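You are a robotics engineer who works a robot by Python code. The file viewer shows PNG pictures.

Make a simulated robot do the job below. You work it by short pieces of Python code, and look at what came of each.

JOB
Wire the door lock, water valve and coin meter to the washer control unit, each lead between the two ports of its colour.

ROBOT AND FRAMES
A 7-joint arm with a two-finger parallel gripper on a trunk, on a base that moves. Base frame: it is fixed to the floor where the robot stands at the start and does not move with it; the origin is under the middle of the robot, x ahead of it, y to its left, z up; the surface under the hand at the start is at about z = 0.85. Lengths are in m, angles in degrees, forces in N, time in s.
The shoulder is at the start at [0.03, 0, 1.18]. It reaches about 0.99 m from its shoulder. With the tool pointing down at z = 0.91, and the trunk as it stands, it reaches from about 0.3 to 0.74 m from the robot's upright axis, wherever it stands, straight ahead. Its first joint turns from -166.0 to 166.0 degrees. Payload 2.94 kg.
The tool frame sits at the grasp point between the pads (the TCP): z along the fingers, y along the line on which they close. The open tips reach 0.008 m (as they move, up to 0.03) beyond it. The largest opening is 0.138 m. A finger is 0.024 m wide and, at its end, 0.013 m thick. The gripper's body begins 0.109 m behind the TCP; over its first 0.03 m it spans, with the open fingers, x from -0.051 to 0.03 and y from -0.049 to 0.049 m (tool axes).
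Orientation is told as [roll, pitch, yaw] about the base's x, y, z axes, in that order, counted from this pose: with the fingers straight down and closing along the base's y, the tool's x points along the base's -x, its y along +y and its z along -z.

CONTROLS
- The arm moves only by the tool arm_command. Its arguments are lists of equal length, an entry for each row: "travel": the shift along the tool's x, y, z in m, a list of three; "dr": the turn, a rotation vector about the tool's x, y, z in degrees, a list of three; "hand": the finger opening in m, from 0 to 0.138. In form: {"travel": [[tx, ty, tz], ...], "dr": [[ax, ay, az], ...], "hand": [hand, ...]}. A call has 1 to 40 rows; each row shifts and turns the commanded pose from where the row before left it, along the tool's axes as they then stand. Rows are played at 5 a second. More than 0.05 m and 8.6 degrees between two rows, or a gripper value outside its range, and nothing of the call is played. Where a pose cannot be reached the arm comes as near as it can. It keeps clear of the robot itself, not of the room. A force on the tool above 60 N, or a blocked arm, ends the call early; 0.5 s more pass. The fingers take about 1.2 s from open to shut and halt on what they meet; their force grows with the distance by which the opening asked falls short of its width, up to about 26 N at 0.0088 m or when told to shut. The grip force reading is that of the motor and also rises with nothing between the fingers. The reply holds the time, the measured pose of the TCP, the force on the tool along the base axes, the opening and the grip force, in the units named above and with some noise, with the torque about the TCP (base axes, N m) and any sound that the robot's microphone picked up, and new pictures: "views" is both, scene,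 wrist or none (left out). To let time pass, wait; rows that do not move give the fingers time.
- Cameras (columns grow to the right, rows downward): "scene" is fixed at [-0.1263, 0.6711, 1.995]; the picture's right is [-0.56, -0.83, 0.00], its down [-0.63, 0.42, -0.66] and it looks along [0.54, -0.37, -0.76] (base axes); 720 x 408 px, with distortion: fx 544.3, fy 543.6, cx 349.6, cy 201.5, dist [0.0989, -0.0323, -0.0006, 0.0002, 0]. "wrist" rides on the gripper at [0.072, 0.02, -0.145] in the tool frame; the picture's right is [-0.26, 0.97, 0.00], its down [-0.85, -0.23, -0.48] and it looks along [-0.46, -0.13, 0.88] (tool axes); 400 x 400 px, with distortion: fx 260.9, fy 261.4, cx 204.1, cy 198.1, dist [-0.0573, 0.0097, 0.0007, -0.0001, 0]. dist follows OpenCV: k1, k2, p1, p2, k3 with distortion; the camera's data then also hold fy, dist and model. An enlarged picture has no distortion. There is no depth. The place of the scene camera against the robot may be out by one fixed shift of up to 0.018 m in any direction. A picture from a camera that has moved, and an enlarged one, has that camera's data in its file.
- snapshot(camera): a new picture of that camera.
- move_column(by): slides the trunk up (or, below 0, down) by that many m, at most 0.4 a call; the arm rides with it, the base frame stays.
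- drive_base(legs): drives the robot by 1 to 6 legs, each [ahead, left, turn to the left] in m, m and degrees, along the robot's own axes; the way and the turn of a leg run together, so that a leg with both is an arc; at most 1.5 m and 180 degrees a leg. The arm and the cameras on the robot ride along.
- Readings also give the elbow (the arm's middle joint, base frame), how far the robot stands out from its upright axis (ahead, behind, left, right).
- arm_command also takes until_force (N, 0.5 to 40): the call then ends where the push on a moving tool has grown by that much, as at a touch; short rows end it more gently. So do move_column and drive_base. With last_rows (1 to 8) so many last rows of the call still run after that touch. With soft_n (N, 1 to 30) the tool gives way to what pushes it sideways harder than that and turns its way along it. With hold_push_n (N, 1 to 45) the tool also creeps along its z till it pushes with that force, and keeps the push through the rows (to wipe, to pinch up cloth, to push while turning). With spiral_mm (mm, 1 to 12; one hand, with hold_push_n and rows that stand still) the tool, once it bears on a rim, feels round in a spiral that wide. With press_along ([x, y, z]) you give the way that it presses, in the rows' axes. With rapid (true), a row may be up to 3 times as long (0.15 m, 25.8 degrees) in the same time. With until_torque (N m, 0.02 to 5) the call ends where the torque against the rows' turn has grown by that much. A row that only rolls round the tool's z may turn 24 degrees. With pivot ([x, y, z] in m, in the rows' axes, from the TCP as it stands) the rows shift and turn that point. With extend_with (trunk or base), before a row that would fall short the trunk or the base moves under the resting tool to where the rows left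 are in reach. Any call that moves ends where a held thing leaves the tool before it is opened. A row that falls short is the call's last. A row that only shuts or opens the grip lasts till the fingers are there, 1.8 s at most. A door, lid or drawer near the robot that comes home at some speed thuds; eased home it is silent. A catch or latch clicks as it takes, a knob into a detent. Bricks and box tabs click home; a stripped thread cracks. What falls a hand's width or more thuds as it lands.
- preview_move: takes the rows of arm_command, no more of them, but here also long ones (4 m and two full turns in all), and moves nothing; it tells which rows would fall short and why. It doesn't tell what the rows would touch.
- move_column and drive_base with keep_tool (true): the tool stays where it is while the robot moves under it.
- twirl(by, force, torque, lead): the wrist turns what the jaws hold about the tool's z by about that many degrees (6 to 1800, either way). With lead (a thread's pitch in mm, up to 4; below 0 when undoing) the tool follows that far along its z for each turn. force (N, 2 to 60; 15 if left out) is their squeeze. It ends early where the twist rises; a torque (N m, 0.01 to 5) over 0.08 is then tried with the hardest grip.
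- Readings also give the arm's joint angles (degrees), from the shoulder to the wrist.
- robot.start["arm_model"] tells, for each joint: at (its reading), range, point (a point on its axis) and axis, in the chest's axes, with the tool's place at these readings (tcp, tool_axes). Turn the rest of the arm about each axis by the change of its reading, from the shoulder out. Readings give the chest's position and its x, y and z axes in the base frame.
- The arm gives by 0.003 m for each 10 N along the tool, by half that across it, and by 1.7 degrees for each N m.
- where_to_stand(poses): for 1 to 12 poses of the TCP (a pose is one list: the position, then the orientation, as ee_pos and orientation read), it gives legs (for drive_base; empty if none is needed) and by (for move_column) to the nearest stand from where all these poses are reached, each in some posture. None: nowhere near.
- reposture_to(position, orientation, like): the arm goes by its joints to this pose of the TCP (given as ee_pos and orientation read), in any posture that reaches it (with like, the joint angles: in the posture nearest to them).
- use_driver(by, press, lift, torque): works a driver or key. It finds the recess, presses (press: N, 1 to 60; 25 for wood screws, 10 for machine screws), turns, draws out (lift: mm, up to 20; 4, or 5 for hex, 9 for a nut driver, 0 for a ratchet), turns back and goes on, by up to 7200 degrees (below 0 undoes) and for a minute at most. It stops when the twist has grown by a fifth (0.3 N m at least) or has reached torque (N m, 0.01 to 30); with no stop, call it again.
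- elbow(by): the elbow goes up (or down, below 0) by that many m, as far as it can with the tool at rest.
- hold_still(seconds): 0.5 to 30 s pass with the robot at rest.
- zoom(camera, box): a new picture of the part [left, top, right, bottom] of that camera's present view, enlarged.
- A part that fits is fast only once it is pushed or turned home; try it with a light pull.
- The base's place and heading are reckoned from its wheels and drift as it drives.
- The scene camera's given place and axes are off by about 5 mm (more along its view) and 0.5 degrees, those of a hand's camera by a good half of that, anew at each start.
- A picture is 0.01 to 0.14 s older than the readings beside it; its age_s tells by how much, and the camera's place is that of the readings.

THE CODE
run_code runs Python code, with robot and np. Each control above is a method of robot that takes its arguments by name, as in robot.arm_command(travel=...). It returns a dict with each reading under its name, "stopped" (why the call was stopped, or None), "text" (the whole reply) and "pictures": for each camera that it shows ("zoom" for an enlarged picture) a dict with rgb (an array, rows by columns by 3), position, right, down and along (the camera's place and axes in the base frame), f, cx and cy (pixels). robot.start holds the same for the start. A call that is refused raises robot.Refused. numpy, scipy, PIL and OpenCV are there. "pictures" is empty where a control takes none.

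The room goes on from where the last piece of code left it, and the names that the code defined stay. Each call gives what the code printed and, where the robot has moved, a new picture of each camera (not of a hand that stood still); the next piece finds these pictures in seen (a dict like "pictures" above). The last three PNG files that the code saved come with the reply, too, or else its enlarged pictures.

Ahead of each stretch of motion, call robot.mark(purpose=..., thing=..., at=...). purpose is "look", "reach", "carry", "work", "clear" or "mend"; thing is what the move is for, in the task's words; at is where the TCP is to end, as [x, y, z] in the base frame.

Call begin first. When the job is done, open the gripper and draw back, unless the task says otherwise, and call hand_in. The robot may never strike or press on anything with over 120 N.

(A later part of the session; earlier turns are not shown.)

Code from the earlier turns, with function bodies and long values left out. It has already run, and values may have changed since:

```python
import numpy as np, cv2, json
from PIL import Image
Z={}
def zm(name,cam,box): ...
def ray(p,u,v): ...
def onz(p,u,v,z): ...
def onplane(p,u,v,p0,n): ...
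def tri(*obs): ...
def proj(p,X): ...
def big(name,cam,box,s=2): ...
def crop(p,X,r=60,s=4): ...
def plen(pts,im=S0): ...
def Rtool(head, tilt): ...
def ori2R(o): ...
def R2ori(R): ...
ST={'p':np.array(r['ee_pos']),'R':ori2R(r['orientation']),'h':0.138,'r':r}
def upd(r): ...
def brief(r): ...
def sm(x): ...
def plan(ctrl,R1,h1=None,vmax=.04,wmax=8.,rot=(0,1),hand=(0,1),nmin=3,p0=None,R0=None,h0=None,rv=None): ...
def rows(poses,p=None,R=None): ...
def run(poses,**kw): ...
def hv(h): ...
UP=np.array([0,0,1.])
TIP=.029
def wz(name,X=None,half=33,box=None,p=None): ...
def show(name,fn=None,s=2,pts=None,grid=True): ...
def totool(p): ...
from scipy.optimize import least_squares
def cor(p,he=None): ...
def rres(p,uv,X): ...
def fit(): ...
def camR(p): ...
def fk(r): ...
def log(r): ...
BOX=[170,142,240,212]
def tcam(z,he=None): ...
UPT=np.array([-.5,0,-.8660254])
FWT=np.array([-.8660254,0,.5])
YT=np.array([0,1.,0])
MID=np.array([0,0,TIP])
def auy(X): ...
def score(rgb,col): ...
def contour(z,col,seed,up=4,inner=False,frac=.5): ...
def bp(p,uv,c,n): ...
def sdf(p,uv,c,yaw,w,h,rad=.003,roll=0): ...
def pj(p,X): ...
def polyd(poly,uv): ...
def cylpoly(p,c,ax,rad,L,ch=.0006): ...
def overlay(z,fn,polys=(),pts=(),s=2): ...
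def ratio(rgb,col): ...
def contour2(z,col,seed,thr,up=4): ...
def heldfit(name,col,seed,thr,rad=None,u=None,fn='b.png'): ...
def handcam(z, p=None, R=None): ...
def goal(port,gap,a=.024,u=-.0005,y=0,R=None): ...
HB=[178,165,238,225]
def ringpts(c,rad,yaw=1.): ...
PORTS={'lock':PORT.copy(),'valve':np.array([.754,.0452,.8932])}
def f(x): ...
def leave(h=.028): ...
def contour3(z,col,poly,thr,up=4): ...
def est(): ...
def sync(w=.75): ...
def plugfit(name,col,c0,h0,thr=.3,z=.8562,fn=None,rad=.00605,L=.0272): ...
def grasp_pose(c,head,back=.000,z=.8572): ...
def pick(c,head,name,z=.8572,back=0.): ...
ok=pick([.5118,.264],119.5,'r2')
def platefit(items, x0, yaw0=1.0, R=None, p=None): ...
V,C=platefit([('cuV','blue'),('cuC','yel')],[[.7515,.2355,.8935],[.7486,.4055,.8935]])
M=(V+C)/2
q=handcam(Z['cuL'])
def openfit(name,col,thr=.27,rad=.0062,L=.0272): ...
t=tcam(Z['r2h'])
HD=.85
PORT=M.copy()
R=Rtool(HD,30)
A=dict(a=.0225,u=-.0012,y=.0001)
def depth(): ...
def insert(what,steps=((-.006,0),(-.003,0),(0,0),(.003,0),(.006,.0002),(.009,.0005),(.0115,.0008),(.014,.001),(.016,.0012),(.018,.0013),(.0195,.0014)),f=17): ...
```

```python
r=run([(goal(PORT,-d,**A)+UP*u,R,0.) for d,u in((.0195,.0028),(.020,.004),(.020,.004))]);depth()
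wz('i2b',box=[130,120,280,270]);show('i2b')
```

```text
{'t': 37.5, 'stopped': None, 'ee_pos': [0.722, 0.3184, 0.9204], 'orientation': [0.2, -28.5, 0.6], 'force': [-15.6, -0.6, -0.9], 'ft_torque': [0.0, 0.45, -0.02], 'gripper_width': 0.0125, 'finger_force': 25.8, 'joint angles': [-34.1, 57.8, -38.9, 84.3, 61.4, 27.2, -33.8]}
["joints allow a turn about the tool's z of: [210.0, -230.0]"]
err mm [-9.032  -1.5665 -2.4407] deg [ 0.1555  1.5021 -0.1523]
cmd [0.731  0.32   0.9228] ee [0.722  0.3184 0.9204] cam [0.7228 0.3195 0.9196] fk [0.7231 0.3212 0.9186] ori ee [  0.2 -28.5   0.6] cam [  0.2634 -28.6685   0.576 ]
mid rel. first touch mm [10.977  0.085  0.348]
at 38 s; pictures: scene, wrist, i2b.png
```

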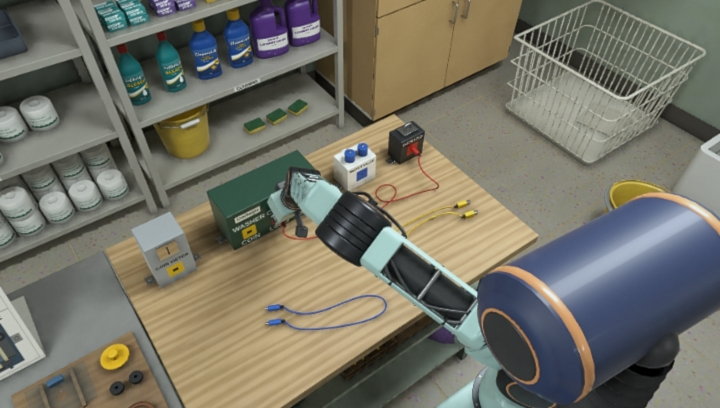

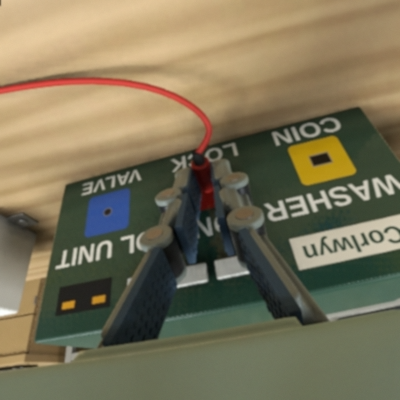

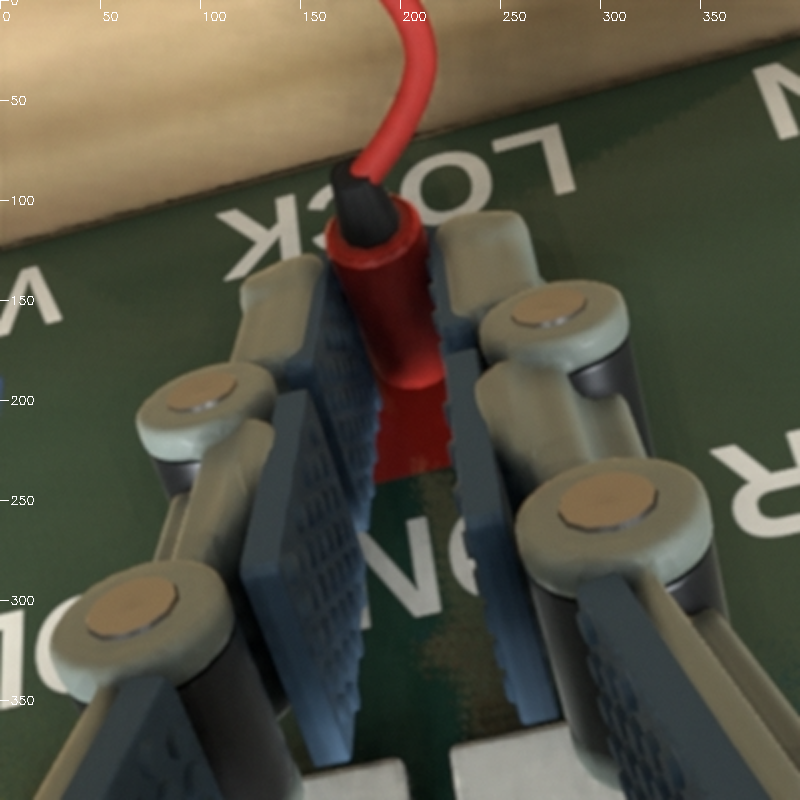

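```python
def pulltest(what,d0=.011):
    robot.mark(purpose='work',thing='light pull on '+what,at=[float(x) for x in goal(PORT,-d0+.002,**A)])
    ps=[(goal(PORT,-d0-d,**A)+UP*u,R,0.) for d,u in((.005,.0022),(.001,.0008),(-.001,.0002),(-.0025,0),(-.0025,0),(-.0025,0))]
    r=run(ps);depth();return r
r=pulltest('the red plug in the control unit')
a=big('s_mid','scene',[330,160,490,285]);Image.fromarray(a['rgb']).save('a.png')
a=big('s_lock','scene',[396,135,432,165]);Image.fromarray(a['rgb']).save('b.png')
```

```text
{'t': 38.8, 'stopped': None, 'ee_pos': [0.7211, 0.3191, 0.919], 'orientation': [0.2, -30.0, 0.6], 'force': [6.2, 1.1, 0.6], 'ft_torque': [0.0, -0.1, 0.03], 'gripper_width': 0.0125, 'finger_force': 26.0, 'joint angles': [-34.4, 56.8, -38.1, 86.9, 65.3, 24.2, -38.2]}
['mean force: [5.03, 0.48, 0.52]', "joints allow a turn about the tool's z of: [210.0, -230.0]"]
err mm [ 1.5667 -0.6959  0.1593] deg [ 0.1732  0.0022 -0.15  ]
cmd [0.7195 0.3198 0.9188] ee [0.7211 0.3191 0.919 ] cam [0.7217 0.3182 0.9191] fk [0.7201 0.3204 0.9185] ori ee [  0.2 -30.    0.6] cam [  0.2731 -30.3241   0.655 ]
mid rel. first touch mm [10.0054 -0.3675  0.0485]
at 39 s; pictures: scene, wrist, a.png, b.png
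```

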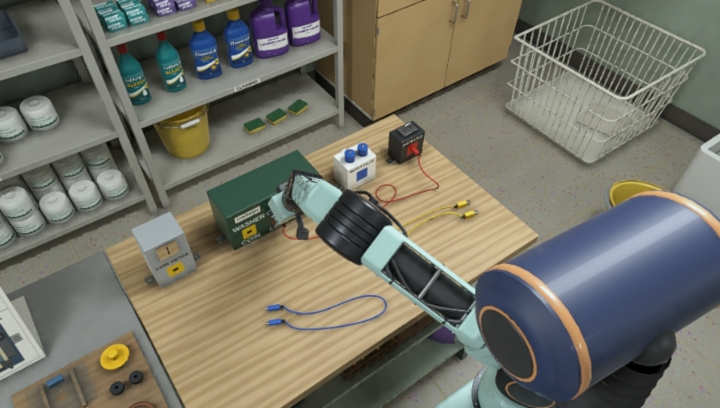

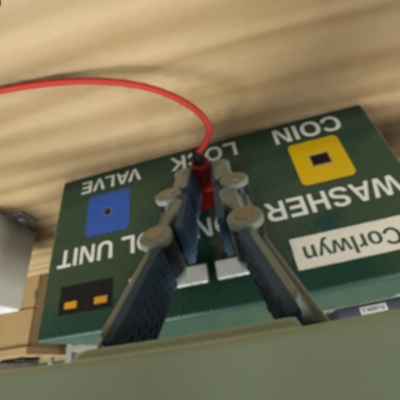

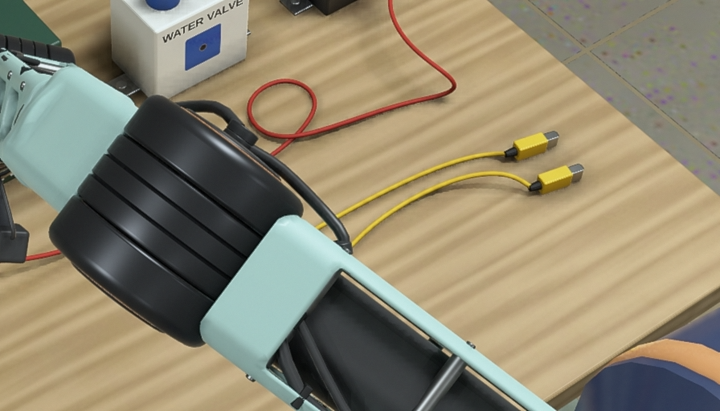

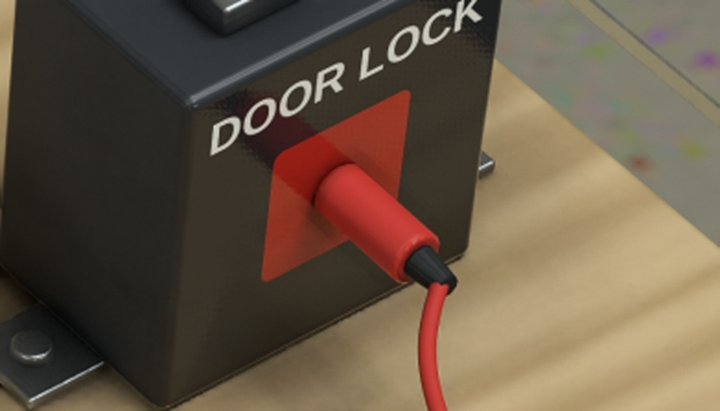

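```python
robot.mark(purpose='clear',thing='red plug in the control unit',at=[0.68,0.32,0.97])
r=run([(ST['p'],ST['R'],.026)])
B1=np.array([.5356,.450,.8562]);HB1=63.6
g,R=grasp_pose(B1,HB1);p0=ST['p']
robot.mark(purpose='reach',thing='blue lead, first plug',at=[float(x) for x in g])
ps=plan([p0+[-.04,0,.085],g+UP*.11,g+UP*.028],R,.026,vmax=.035,wmax=8,rot=(.15,.9))
print(len(ps),robot.preview_move(**rows(ps))['text'])
r=run(ps);sync()
wz('b1a',X=B1,half=35)
B1,HB1=plugfit('b1a','blue',B1,HB1,thr=.1,rad=.0062)
```

```text
{'t': 40.0, 'stopped': None, 'ee_pos': [0.7212, 0.3191, 0.9189], 'orientation': [0.2, -30.0, 0.6], 'force': [0.2, -0.3, 0.5], 'ft_torque': [0.0, -0.02, -0.02], 'gripper_width': 0.0264, 'finger_force': 0.1, 'joint angles': [-34.3, 56.9, -38.1, 86.7, 65.2, 24.2, -38.1]}
['mean force: [0.35, -0.17, -0.05]', "joints allow a turn about the tool's z of: [210.0, -230.0]"]
err mm [ 1.6667 -0.6959  0.0593] deg [ 0.1732  0.0022 -0.15  ]
12 every row is in reach
{'t': 42.8, 'stopped': None, 'ee_pos': [0.529, 0.4379, 0.9123], 'orientation': [0.3, -30.4, 63.0], 'force': [-0.3, -0.1, -0.3], 'ft_torque': [-0.02, 0.0, 0.0], 'gripper_width': 0.0264, 'finger_force': 0.1, 'joint angles': [-18.4, 39.2, -7.9, 113.0, 76.6, 28.6, -119.7]}
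["joints allow a turn about the tool's z of: [290.0, -180.0]"]
err mm [-0.1528  0.8878  1.9853] deg [ 0.4738  0.0519 -0.4491]
cmd [0.5292 0.437  0.9103] ee [0.529  0.4379 0.9123] cam [0.53   0.4382 0.9109] fk [0.5287 0.4383 0.9098] ori ee [  0.3 -30.4  63. ] cam [  0.2331 -30.3177  63.2091]
plug [ 0.535   0.4522 65.1358] 0.7640232108317214 free z [ 0.5347  0.4517 65.1443  0.8567]
at 43 s; pictures: scene, wrist, b1a.png
```

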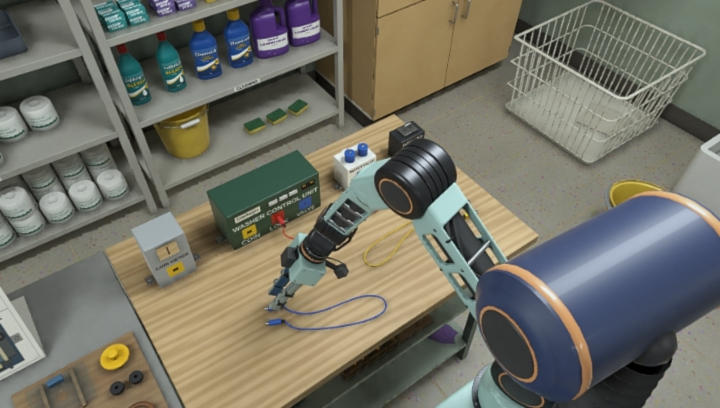

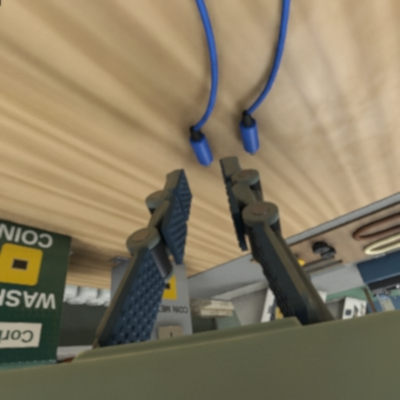

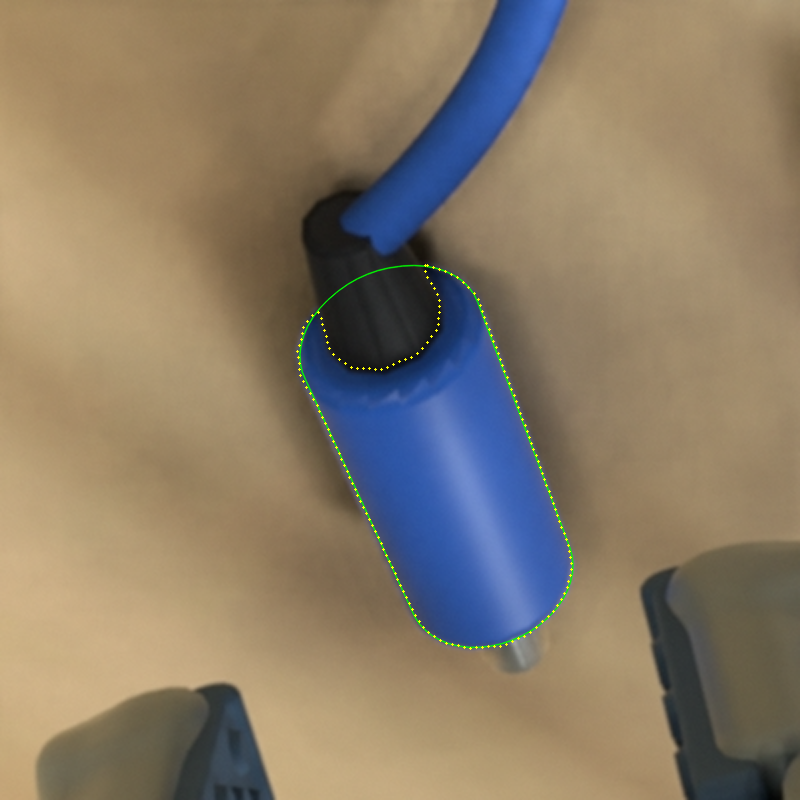

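```python
ok=pick(B1,HB1,'b1',z=.8566)
if ok:
    A=dict(a=.024,u=-.0005,y=.0001)
    PORT=PORTS['valve'].copy();R=Rtool(HD,30);g=goal(PORT,.008,**A);p0=ST['p']
    robot.mark(purpose='carry',thing='blue lead, first plug to the water valve',at=[float(x) for x in goal(PORT,0,**A)])
    ps=plan([p0+[0,0,.10],[.64,.30,.99],[.64,.05,.935],g],R,0.,vmax=.035,wmax=8,rot=(.06,.8))
    print(len(ps),robot.preview_move(**rows(ps))['text'])
    r=run(ps);sync()
    wz('b1h',box=BOX);wz('vL',box=HB);wz('vW',box=[125,110,295,280])
    show('b1h');show(handcam(Z['vW']),'vW.png',pts=[PORT])
```

```text
{'t': 43.9, 'stopped': None, 'ee_pos': [0.5287, 0.4391, 0.8825], 'orientation': [0.3, -29.7, 65.1], 'force': [0.3, -0.6, -0.5], 'ft_torque': [-0.02, -0.01, 0.01], 'gripper_width': 0.0264, 'finger_force': 0.1, 'joint angles': [-16.8, 43.3, -6.1, 111.4, 78.5, 28.0, -124.5]}
["joints allow a turn about the tool's z of: [300.0, -170.0]"]
err mm [-0.2342  0.0473  0.7853] deg [-0.1627  0.3623  0.1136]
{'t': 44.7, 'stopped': None, 'ee_pos': [0.5285, 0.439, 0.8826], 'orientation': [-0.2, -29.6, 65.4], 'force': [0.2, 0.4, 0.2], 'ft_torque': [-0.01, -0.05, -0.04], 'gripper_width': 0.0127, 'finger_force': 26.2, 'joint angles': [-16.8, 43.2, -5.8, 111.7, 79.2, 27.4, -125.3]}
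['mean force: [0.14, 0.33, 0.33]', "joints allow a turn about the tool's z of: [300.0, -170.0]"]
err mm [-0.4342 -0.0527  0.8853] deg [-0.4359  0.0097  0.1648]
16 every row is in reach
{'t': 48.4, 'stopped': None, 'ee_pos': [0.7065, 0.0449, 0.9193], 'orientation': [-0.2, -29.9, 1.0], 'force': [0.6, 0.3, -0.8], 'ft_torque': [-0.03, 0.01, 0.0], 'gripper_width': 0.0127, 'finger_force': 25.8, 'joint angles': [-2.0, 55.5, -31.7, 84.5, 72.5, 32.7, -71.5]}
["joints allow a turn about the tool's z of: [240.0, -200.0]"]
err mm [-1.0066  0.4898  0.4853] deg [-0.1749  0.0972  0.0502]
cmd [0.7075 0.0444 0.9188] ee [0.7065 0.0449 0.9193] cam [0.7065 0.0445 0.9189] fk [0.7067 0.0451 0.9193] ori ee [ -0.2 -29.9   1. ] cam [ -0.1739 -29.8925   1.1212]
at 48 s; pictures: scene, wrist, b1_grip.png, b1h.png, vW.png
```

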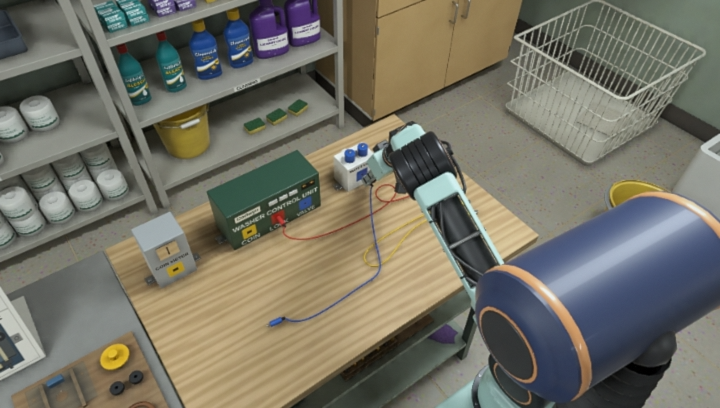

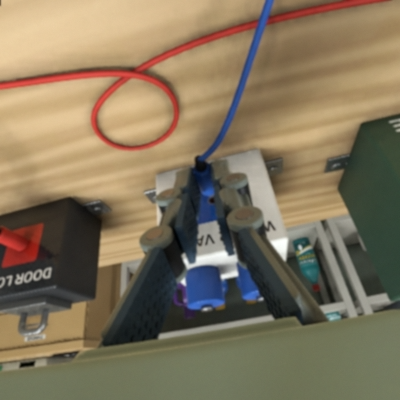

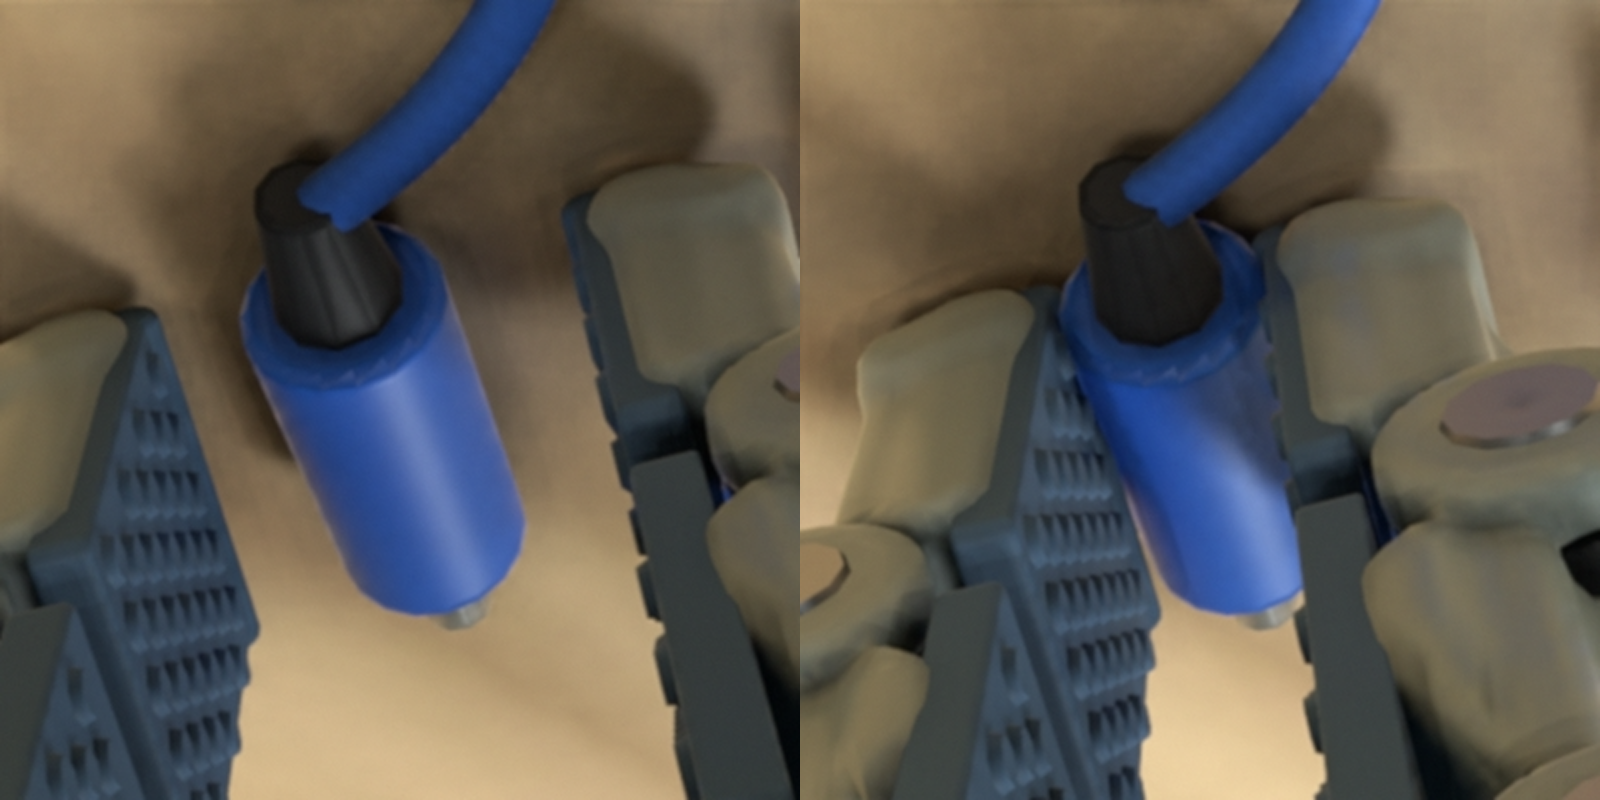

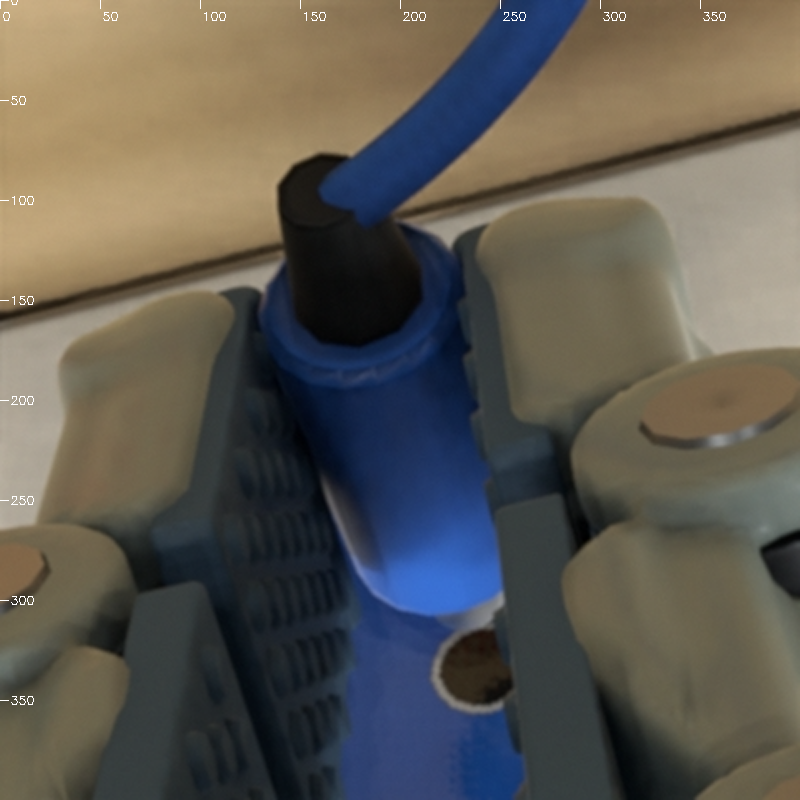

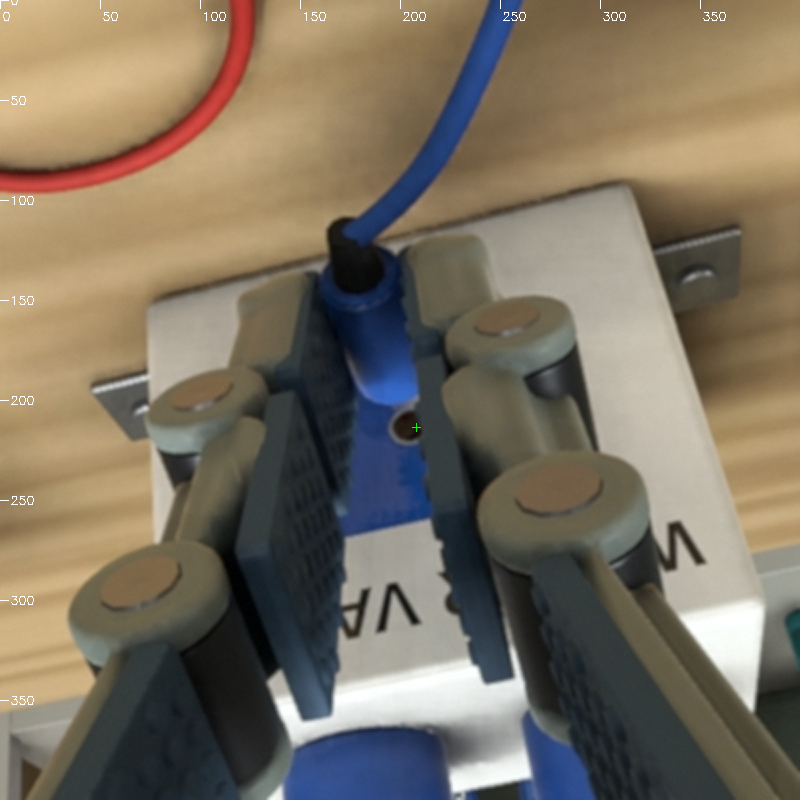

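```python
q=handcam(Z['b1h']);P2=onplane(q,242.5,333,PORT,hv(HD));print((P2-PORT)*1e3)
qw=handcam(Z['vW']);print('bottom corners',onplane(qw,74,150,PORT,hv(HD)),onplane(qw,315,91,PORT,hv(HD)))
q0=handcam(Z['vl1'],p=np.array([.6805,-.0852,.9551]),R=Rtool(.9,30.15));print('earlier bottom',onplane(q0,0,62,PORT,hv(HD)),onplane(q0,225,2,PORT,hv(HD)))
t=tcam(Z['b1h']);print('pin',auy(onplane(t,235,298,MID-.0005*UPT,UPT)))
PORT=P2;A=dict(a=.0242,u=-.0006,y=.0001)
STEPS=((-.005,0),(-.002,0),(.001,0),(.004,0),(.007,.0002),(.0095,.0008),(.012,.0014),(.0145,.002),(.0165,.0026),(.0185,.0031),(.020,.0034))
r=insert('blue plug into the water valve port',STEPS)
wz('i3',box=[130,120,280,270]);show('i3')
```

```text
[ 0.0127 -0.8586 -0.6309]
bottom corners [ 0.7547 -0.0043  0.8493] [0.7533 0.0941 0.8502]
earlier bottom [0.7544 0.0206 0.8493] [0.7536 0.0745 0.8488]
pin [21.918  -0.0556 -0.5   ]
{'t': 51.0, 'stopped': "stopped in row 11: the force on the tool changed by as much as was asked; the commanded pose now lies on the row's line, as far along as the tool got", 'ee_pos': [0.7258, 0.0448, 0.9206], 'orientation': [0.1, -29.5, 0.6], 'force': [0.7, -0.9, -0.5], 'ft_torque': [0.01, -0.01, -0.01], 'gripper_width': 0.0127, 'finger_force': 26.0, 'joint angles': [-2.0, 58.0, -32.7, 79.2, 69.6, 34.8, -66.1]}
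["joints allow a turn about the tool's z of: [240.0, -190.0]", 'heard: snap', "stopped in row 11: the force on the tool changed by as much as was asked; the commanded pose now lies on the row's line, as far along as the tool got"]
err mm [-9.5163  0.836  -1.0839] deg [ 0.0805  0.5011 -0.2004]
cmd [0.7258 0.0448 0.9206] ee [0.7258 0.0448 0.9206] cam [0.7263 0.0439 0.9195] fk [0.7257 0.0455 0.9206] ori ee [  0.1 -29.5   0.6] cam [  0.1846 -29.5376   0.7769]
mid rel. first touch mm [10.3984  1.0812  1.8564]
at 51 s; pictures: scene, wrist, i3.png
```

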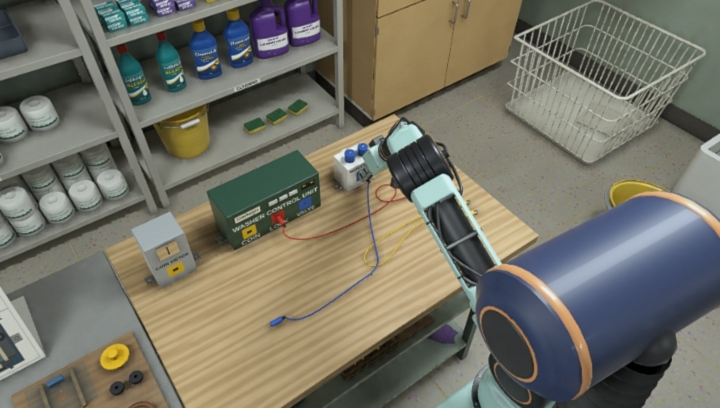

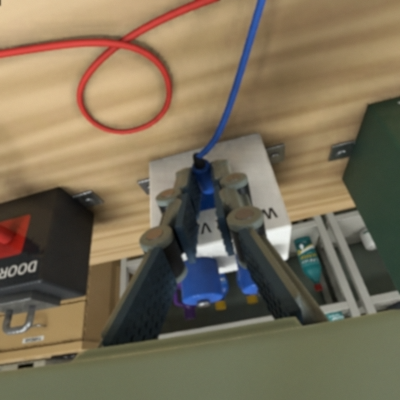

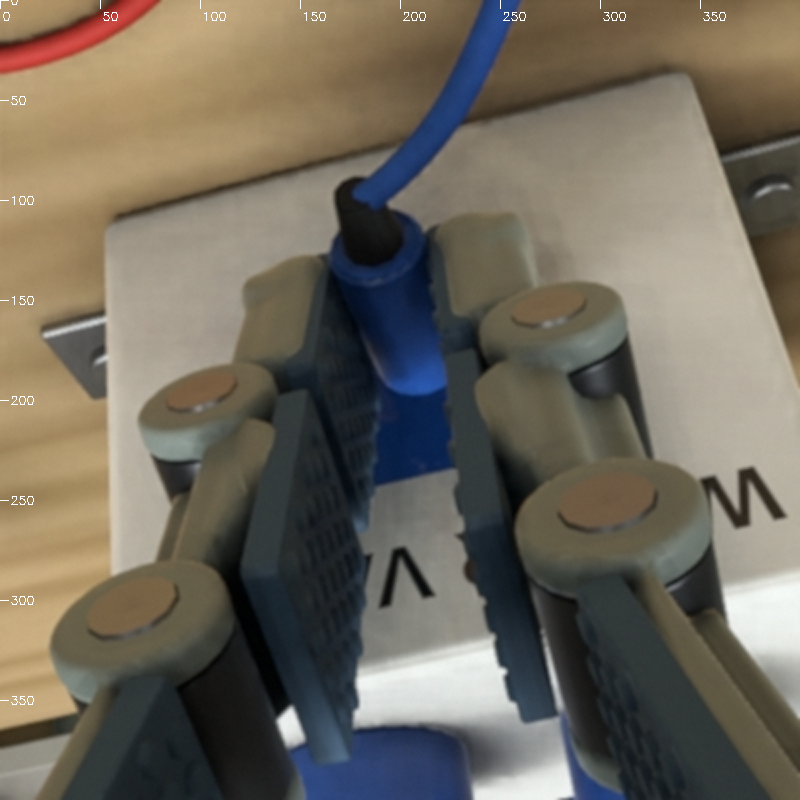

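```python
def tug(what,d=.0022):
    robot.mark(purpose='work',thing='light pull on '+what,at=[float(x) for x in ST['p']-hv(HD)*d])
    p=ST['p'].copy();Rr=ST['R']
    r=run([(p-hv(HD)*x,Rr,0.) for x in(d*.5,d,d,d)]);depth();return r
r=tug('the blue plug in the water valve')
a=big('s_b2','scene',[260,305,305,335]);Image.fromarray(a['rgb']).save('a.png');print(a['f'],a['cx'],a['cy'])
a=big('s_mid','scene',[260,170,450,335]);Image.fromarray(a['rgb']).save('b.png')
```

```text
{'t': 52.0, 'stopped': None, 'ee_pos': [0.7255, 0.045, 0.9204], 'orientation': [-0.2, -30.1, 0.8], 'force': [6.7, 0.4, -1.5], 'ft_torque': [0.0, -0.1, -0.02], 'gripper_width': 0.0127, 'finger_force': 25.6, 'joint angles': [-1.8, 57.5, -32.0, 80.2, 70.6, 33.5, -67.7]}
['mean force: [7.23, 0.07, -2.26]', "joints allow a turn about the tool's z of: [240.0, -190.0]"]
err mm [ 1.8998  0.2326 -0.2   ] deg [-0.253  -0.6031  0.0509]
cmd [0.7236 0.0448 0.9206] ee [0.7255 0.045  0.9204] cam [0.7263 0.0431 0.9193] fk [0.725  0.0447 0.9206] ori ee [ -0.2 -30.1   0.8] cam [ -0.3542 -30.1376   0.9836]
mid rel. first touch mm [10.3413  0.4806  1.8653]
7520.3 1281.8 -1424.5
at 52 s; pictures: scene, wrist, a.png, b.png
```

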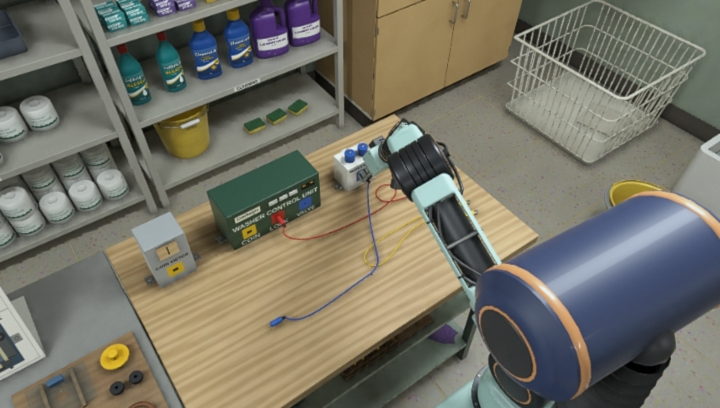

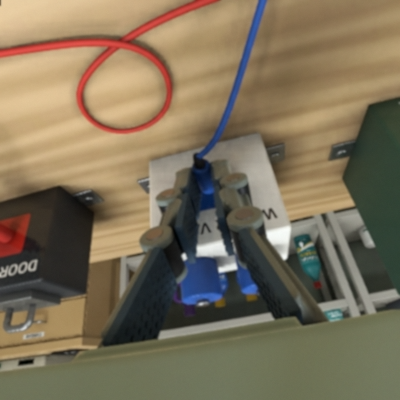

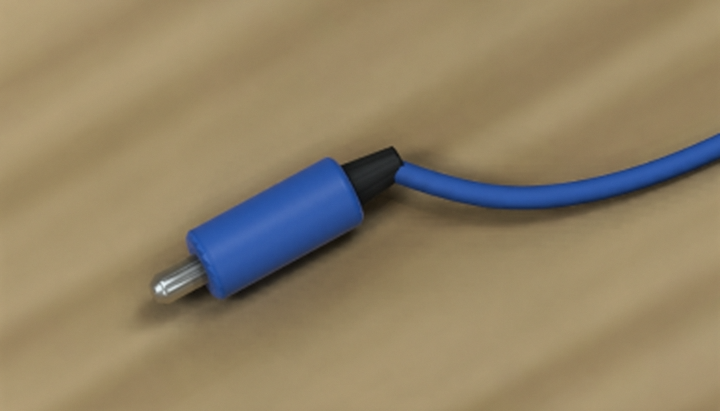

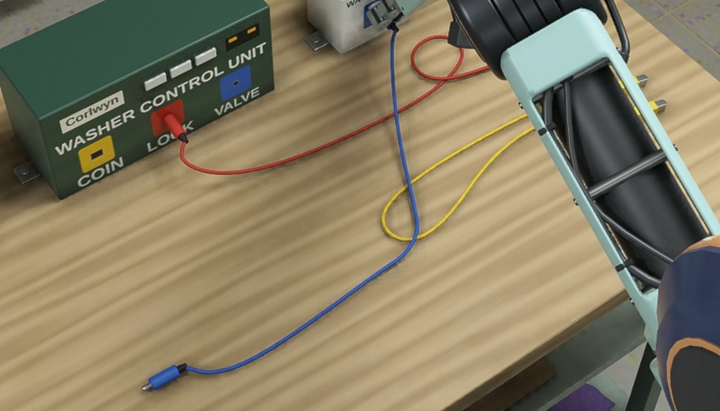

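```python
z=Z['s_b2'];F,Rr_,T_,L_=[onz(z,*uv,.858) for uv in((205,264),(345,189),(153,293),(399,161))]
B2=(F+Rr_)/2+[.018,-.0015,-.0018];HB2=np.degrees(np.arctan2(*(T_-L_)[1::-1]))+.5;print(B2,HB2)
robot.mark(purpose='clear',thing='blue plug in the water valve',at=[0.68,0.045,0.97])
r=run([(ST['p'],ST['R'],.026)])
g,R=grasp_pose(B2,HB2);p0=ST['p']
robot.mark(purpose='reach',thing='blue lead, second plug',at=[float(x) for x in g])
ps=plan([p0+[-.05,0,.11],[.56,.25,1.02],g+UP*.12,g+UP*.028],R,.028,vmax=.042,wmax=8,rot=(.15,.9))
print(len(ps),robot.preview_move(**rows(ps))['text'])
r=run(ps);sync()
wz('b2a',X=B2,half=35)
B2,HB2=plugfit('b2a','blue',B2,HB2,thr=.1,rad=.0062)
```

```text
[0.4997 0.4649 0.8562] 88.78340814627457
{'t': 53.1, 'stopped': None, 'ee_pos': [0.7253, 0.0448, 0.9206], 'orientation': [-0.2, -30.0, 0.9], 'force': [0.1, 0.5, -0.1], 'ft_torque': [0.0, 0.0, -0.05], 'gripper_width': 0.0261, 'finger_force': 0.2, 'joint angles': [-1.8, 57.6, -32.1, 80.0, 70.3, 33.7, -67.4]}
['mean force: [0.23, 0.33, -0.55]', "joints allow a turn about the tool's z of: [240.0, -190.0]"]
err mm [1.6998 0.0326 0.    ] deg [-0.2539 -0.5034  0.1511]
16 every row is in reach
{'t': 56.8, 'stopped': None, 'ee_pos': [0.4989, 0.4497, 0.9063], 'orientation': [-0.6, -29.8, 89.4], 'force': [-1.0, 0.1, 0.5], 'ft_torque': [0.01, -0.01, 0.01], 'gripper_width': 0.028, 'finger_force': 0.1, 'joint angles': [-17.5, 42.0, -8.1, 107.6, 60.6, 40.4, -128.5]}
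["joints allow a turn about the tool's z of: [310.0, -140.0]"]
err mm [-0.4759 -0.6782 -4.0147] deg [-0.2082 -0.5169  0.3175]
cmd [0.4994 0.4504 0.9103] ee [0.4989 0.4497 0.9063] cam [0.4998 0.4501 0.9065] fk [0.4982 0.4497 0.9058] ori ee [ -0.6 -29.8  89.4] cam [ -0.6739 -30.0172  89.3884]
plug [ 0.5     0.4677 88.3504] 0.7140151515151515 free z [ 0.4997  0.4661 88.3836  0.8575]
at 57 s; pictures: scene, wrist, b2a.png
```

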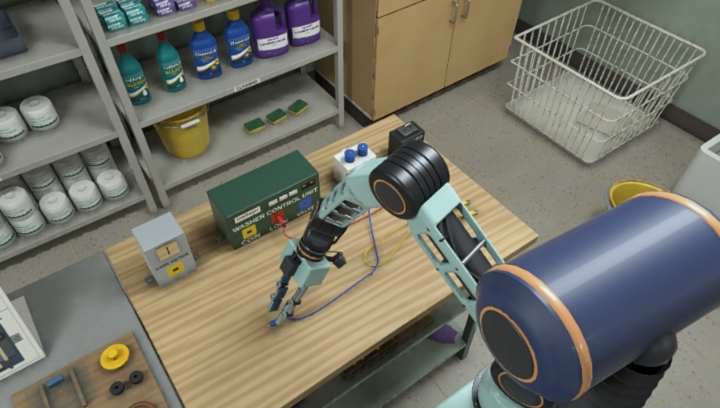

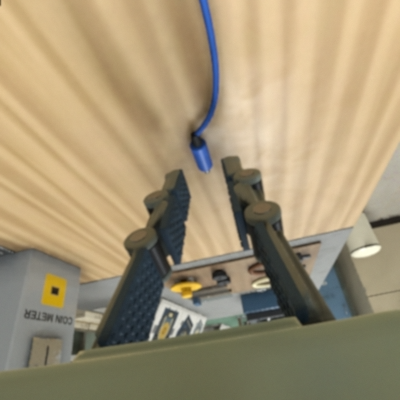

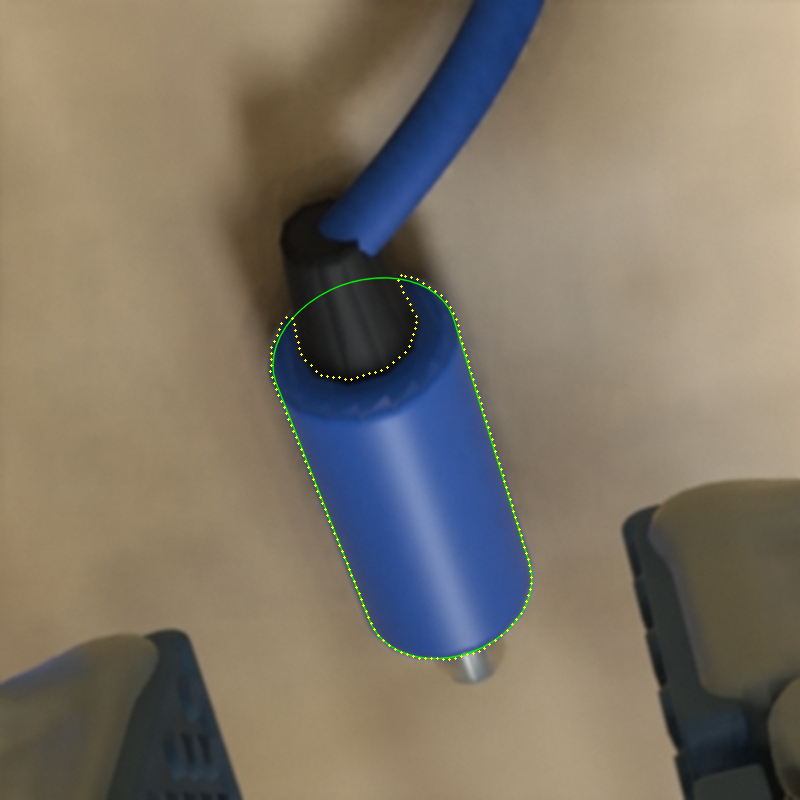

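```python
def sync(w=1.):
    p,R_=est();ST['p']=w*p+(1-w)*ST['p'];ST['R']=R_
sync()
B2,HB2=plugfit('b2a','blue',B2,HB2,thr=.1,rad=.0062,z=.8565)
wz('coinA',box=[22,258,88,324]);CO,=platefit([('coinA','yel')],[[.7435,.602,.893]]);Z['coinA']['cam']=handcam(Z['coinA'])
ok=pick(B2,HB2,'b2',z=.8568)
if ok:
    A=dict(a=.024,u=-.0005,y=.0001)
    PORT=PORTS['cuV'].copy();R=Rtool(HD,30);g=goal(PORT,.008,**A);p0=ST['p']
    robot.mark(purpose='carry',thing='blue lead, second plug to the control unit VALVE port',at=[float(x) for x in goal(PORT,0,**A)])
    ps=plan([p0+[.02,.01,.10],[.70,.50,1.0],[.64,.24,.975],g],R,0.,vmax=.035,wmax=8,rot=(.05,.7))
    print(len(ps),robot.preview_move(**rows(ps))['text'])
    r=run(ps);sync()
    wz('b2h',box=BOX);wz('cW',box=[125,110,295,280])
    show('b2h');show(handcam(Z['cW']),'cW.png',pts=[PORT])
```

```text
cmd [0.4991 0.45   0.9072] ee [0.4989 0.4497 0.9063] cam [0.4998 0.4501 0.9065] fk [0.4982 0.4497 0.9058] ori ee [ -0.6 -29.8  89.4] cam [ -0.6739 -30.0172  89.3884]
plug [ 0.4996  0.4659 88.3835] 0.7916666666666666 free z [ 0.4996  0.4659 88.3836  0.8565]
plate [0.7428 0.6062 0.8924 0.8139] -0.04 std 0.031 fixed yaw [0.7434 0.6068 0.8922]
{'t': 58.3, 'stopped': None, 'ee_pos': [0.4985, 0.4493, 0.8814], 'orientation': [0.0, -30.3, 88.1], 'force': [0.1, -0.7, -0.1], 'ft_torque': [-0.01, -0.03, 0.0], 'gripper_width': 0.028, 'finger_force': 0.0, 'joint angles': [-16.1, 45.1, -6.2, 107.2, 63.2, 38.3, -130.8]}
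["joints allow a turn about the tool's z of: [310.0, -140.0]"]
err mm [-0.719  -2.1104 -0.5147] deg [ 0.2999 -0.0092 -0.2835]
{'t': 59.0, 'stopped': None, 'ee_pos': [0.4977, 0.4511, 0.883], 'orientation': [0.0, -30.3, 88.1], 'force': [-0.6, 0.7, -0.5], 'ft_torque': [0.01, 0.01, -0.03], 'gripper_width': 0.0128, 'finger_force': 25.5, 'joint angles': [-16.2, 45.0, -6.3, 107.2, 63.1, 38.4, -130.7]}
['mean force: [0.11, 0.04, 0.01]', "joints allow a turn about the tool's z of: [310.0, -140.0]"]
err mm [-1.519  -0.3104  1.0853] deg [ 0.2999 -0.0092 -0.2835]
18 every row is in reach
{'t': 63.0, 'stopped': None, 'ee_pos': [0.7, 0.233, 0.9194], 'orientation': [0.2, -30.1, 0.5], 'force': [0.4, 0.4, -0.5], 'ft_torque': [-0.03, 0.04, -0.01], 'gripper_width': 0.0128, 'finger_force': 26.0, 'joint angles': [-22.8, 51.0, -31.2, 94.1, 71.2, 21.1, -56.5]}
["joints allow a turn about the tool's z of: [230.0, -230.0]"]
err mm [-2.705  -1.861   1.1959] deg [ 0.1743 -0.098  -0.2498]
cmd [0.7027 0.2349 0.9182] ee [0.7    0.233  0.9194] cam [0.6999 0.2334 0.9188] fk [0.6992 0.2334 0.9195] ori ee [  0.2 -30.1   0.5] cam [  0.1583 -30.1713   0.6704]
at 63 s; pictures: scene, wrist, b2_grip.png, b2h.png, cW.png
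```

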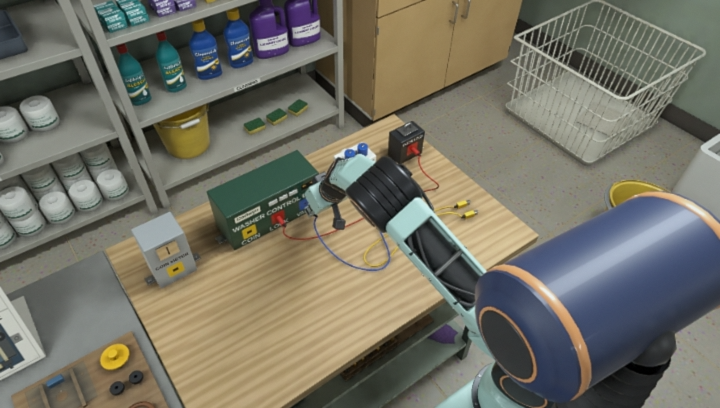

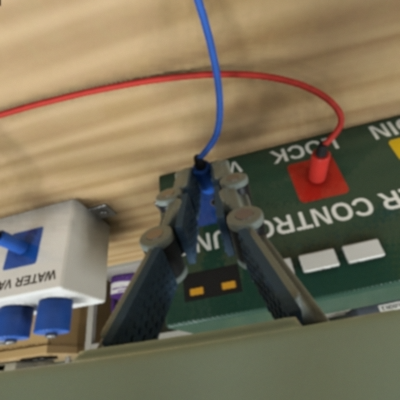

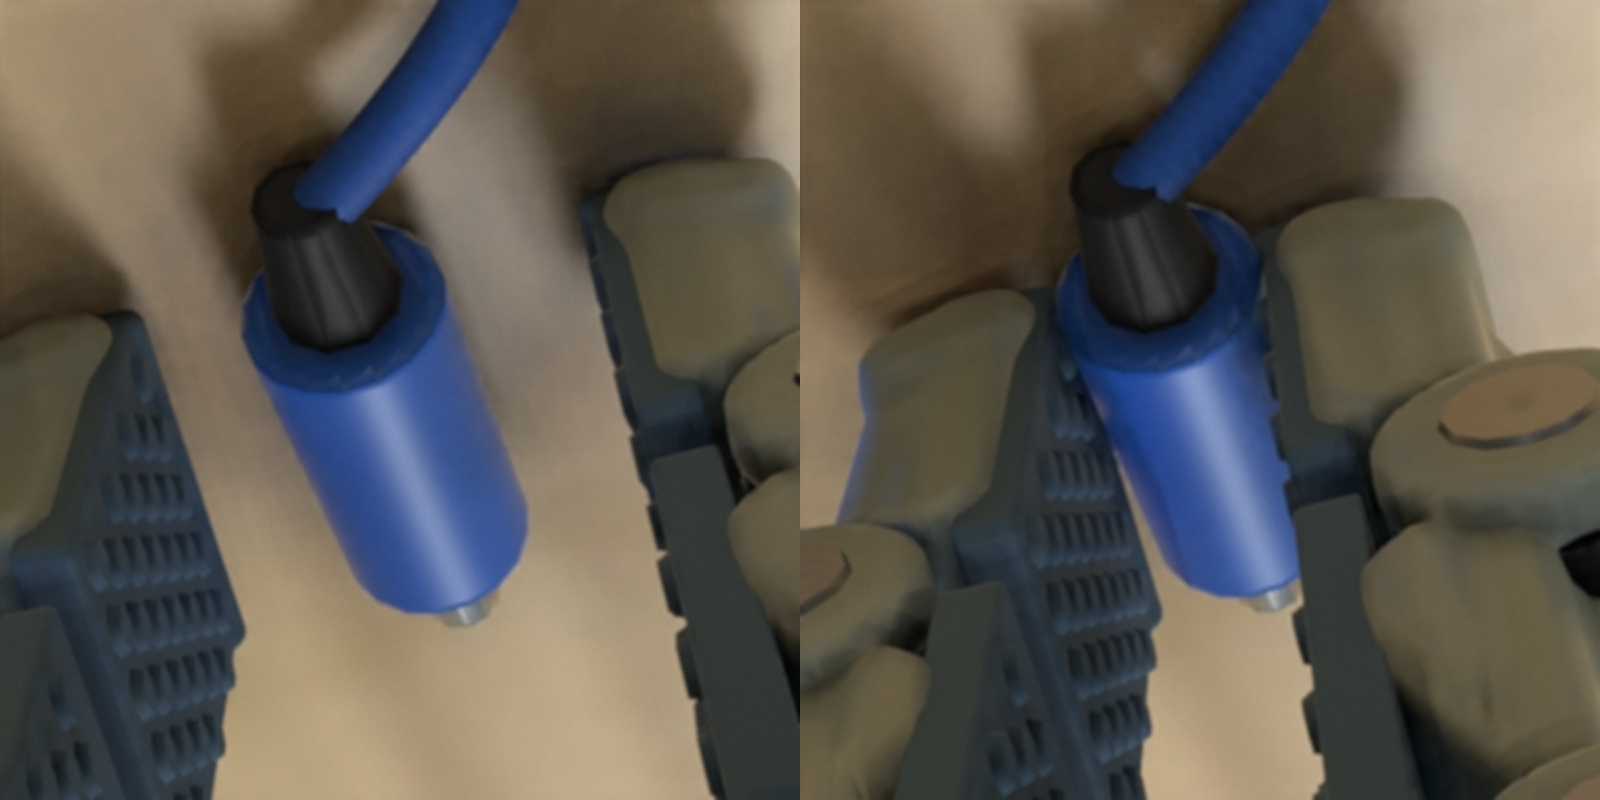

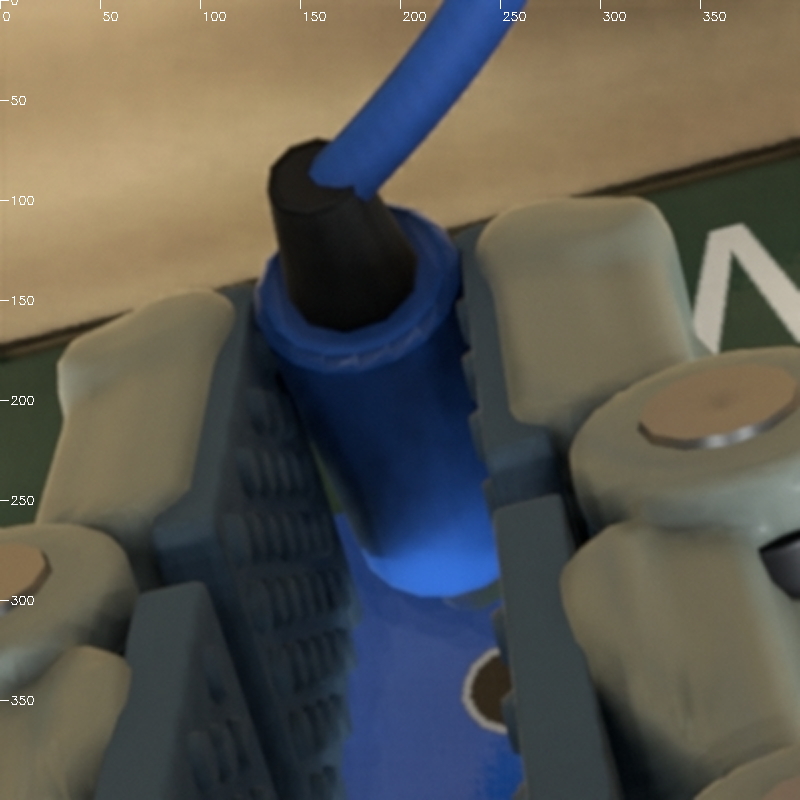

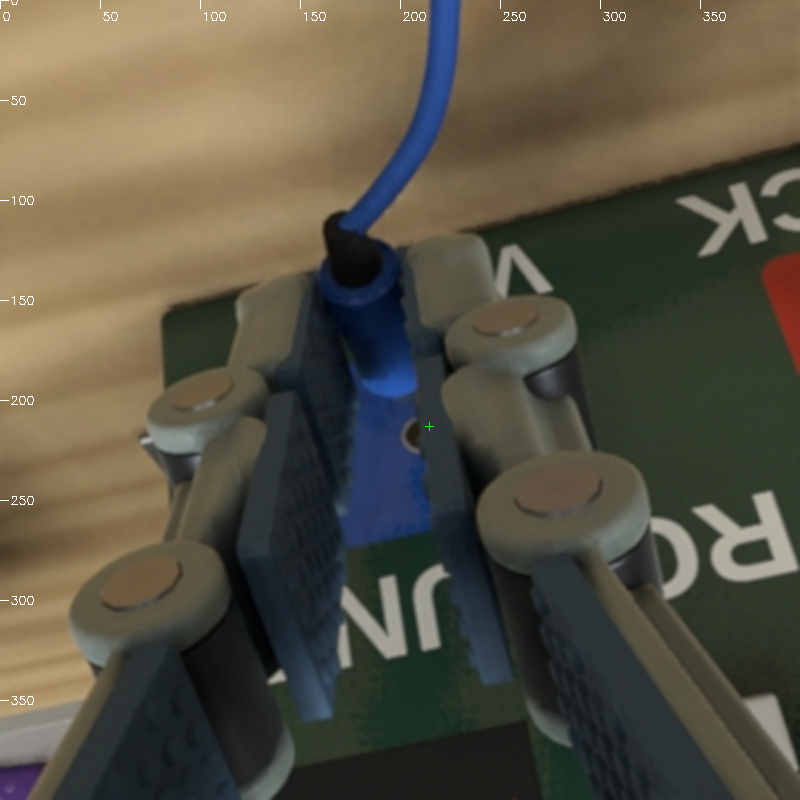

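```python
wz('cuL2',box=[282,145,354,217]);L2,=platefit([('cuL2','red')],[PORTS['cuL']],yaw0=.85)
q=handcam(Z['cuL2']);overlay(Z['cuL2'],'a.png',[pj(q,np.array([L2+hv(90.85)*a+UP*b for a,b in((-.019,-.019),(-.019,.019),(.019,.019),(.019,-.019))]))])
Pn=L2-hv(90.85)*.08465;print(Pn,PORT)
q=handcam(Z['b2h']);P2=onplane(q,257,343.5,Pn,hv(HD));print(P2,(P2-Pn)*1e3)
overlay(Z['b2h'],'b.png',[pj(q,ringpts(P2,.004))])
t=tcam(Z['b2h']);print('pin',auy(onplane(t,235,289,MID-.001*UPT,UPT)),'tail',auy(onplane(t,156,88,MID-.001*UPT,UPT)))
```

```text
plate [0.7489 0.319  0.8935 0.9909] 0.03 std 2.023 fixed yaw [0.7488 0.319  0.8935]
[0.7501 0.2343 0.8935] [0.7492 0.2357 0.8926]
[0.7501 0.2343 0.8934] [-0.      0.0004 -0.1471]
pin [20.4566  0.3295 -1.    ] tail [-23.8534   0.466   -1.    ]
at 63 s; pictures: a.png, b.png
```

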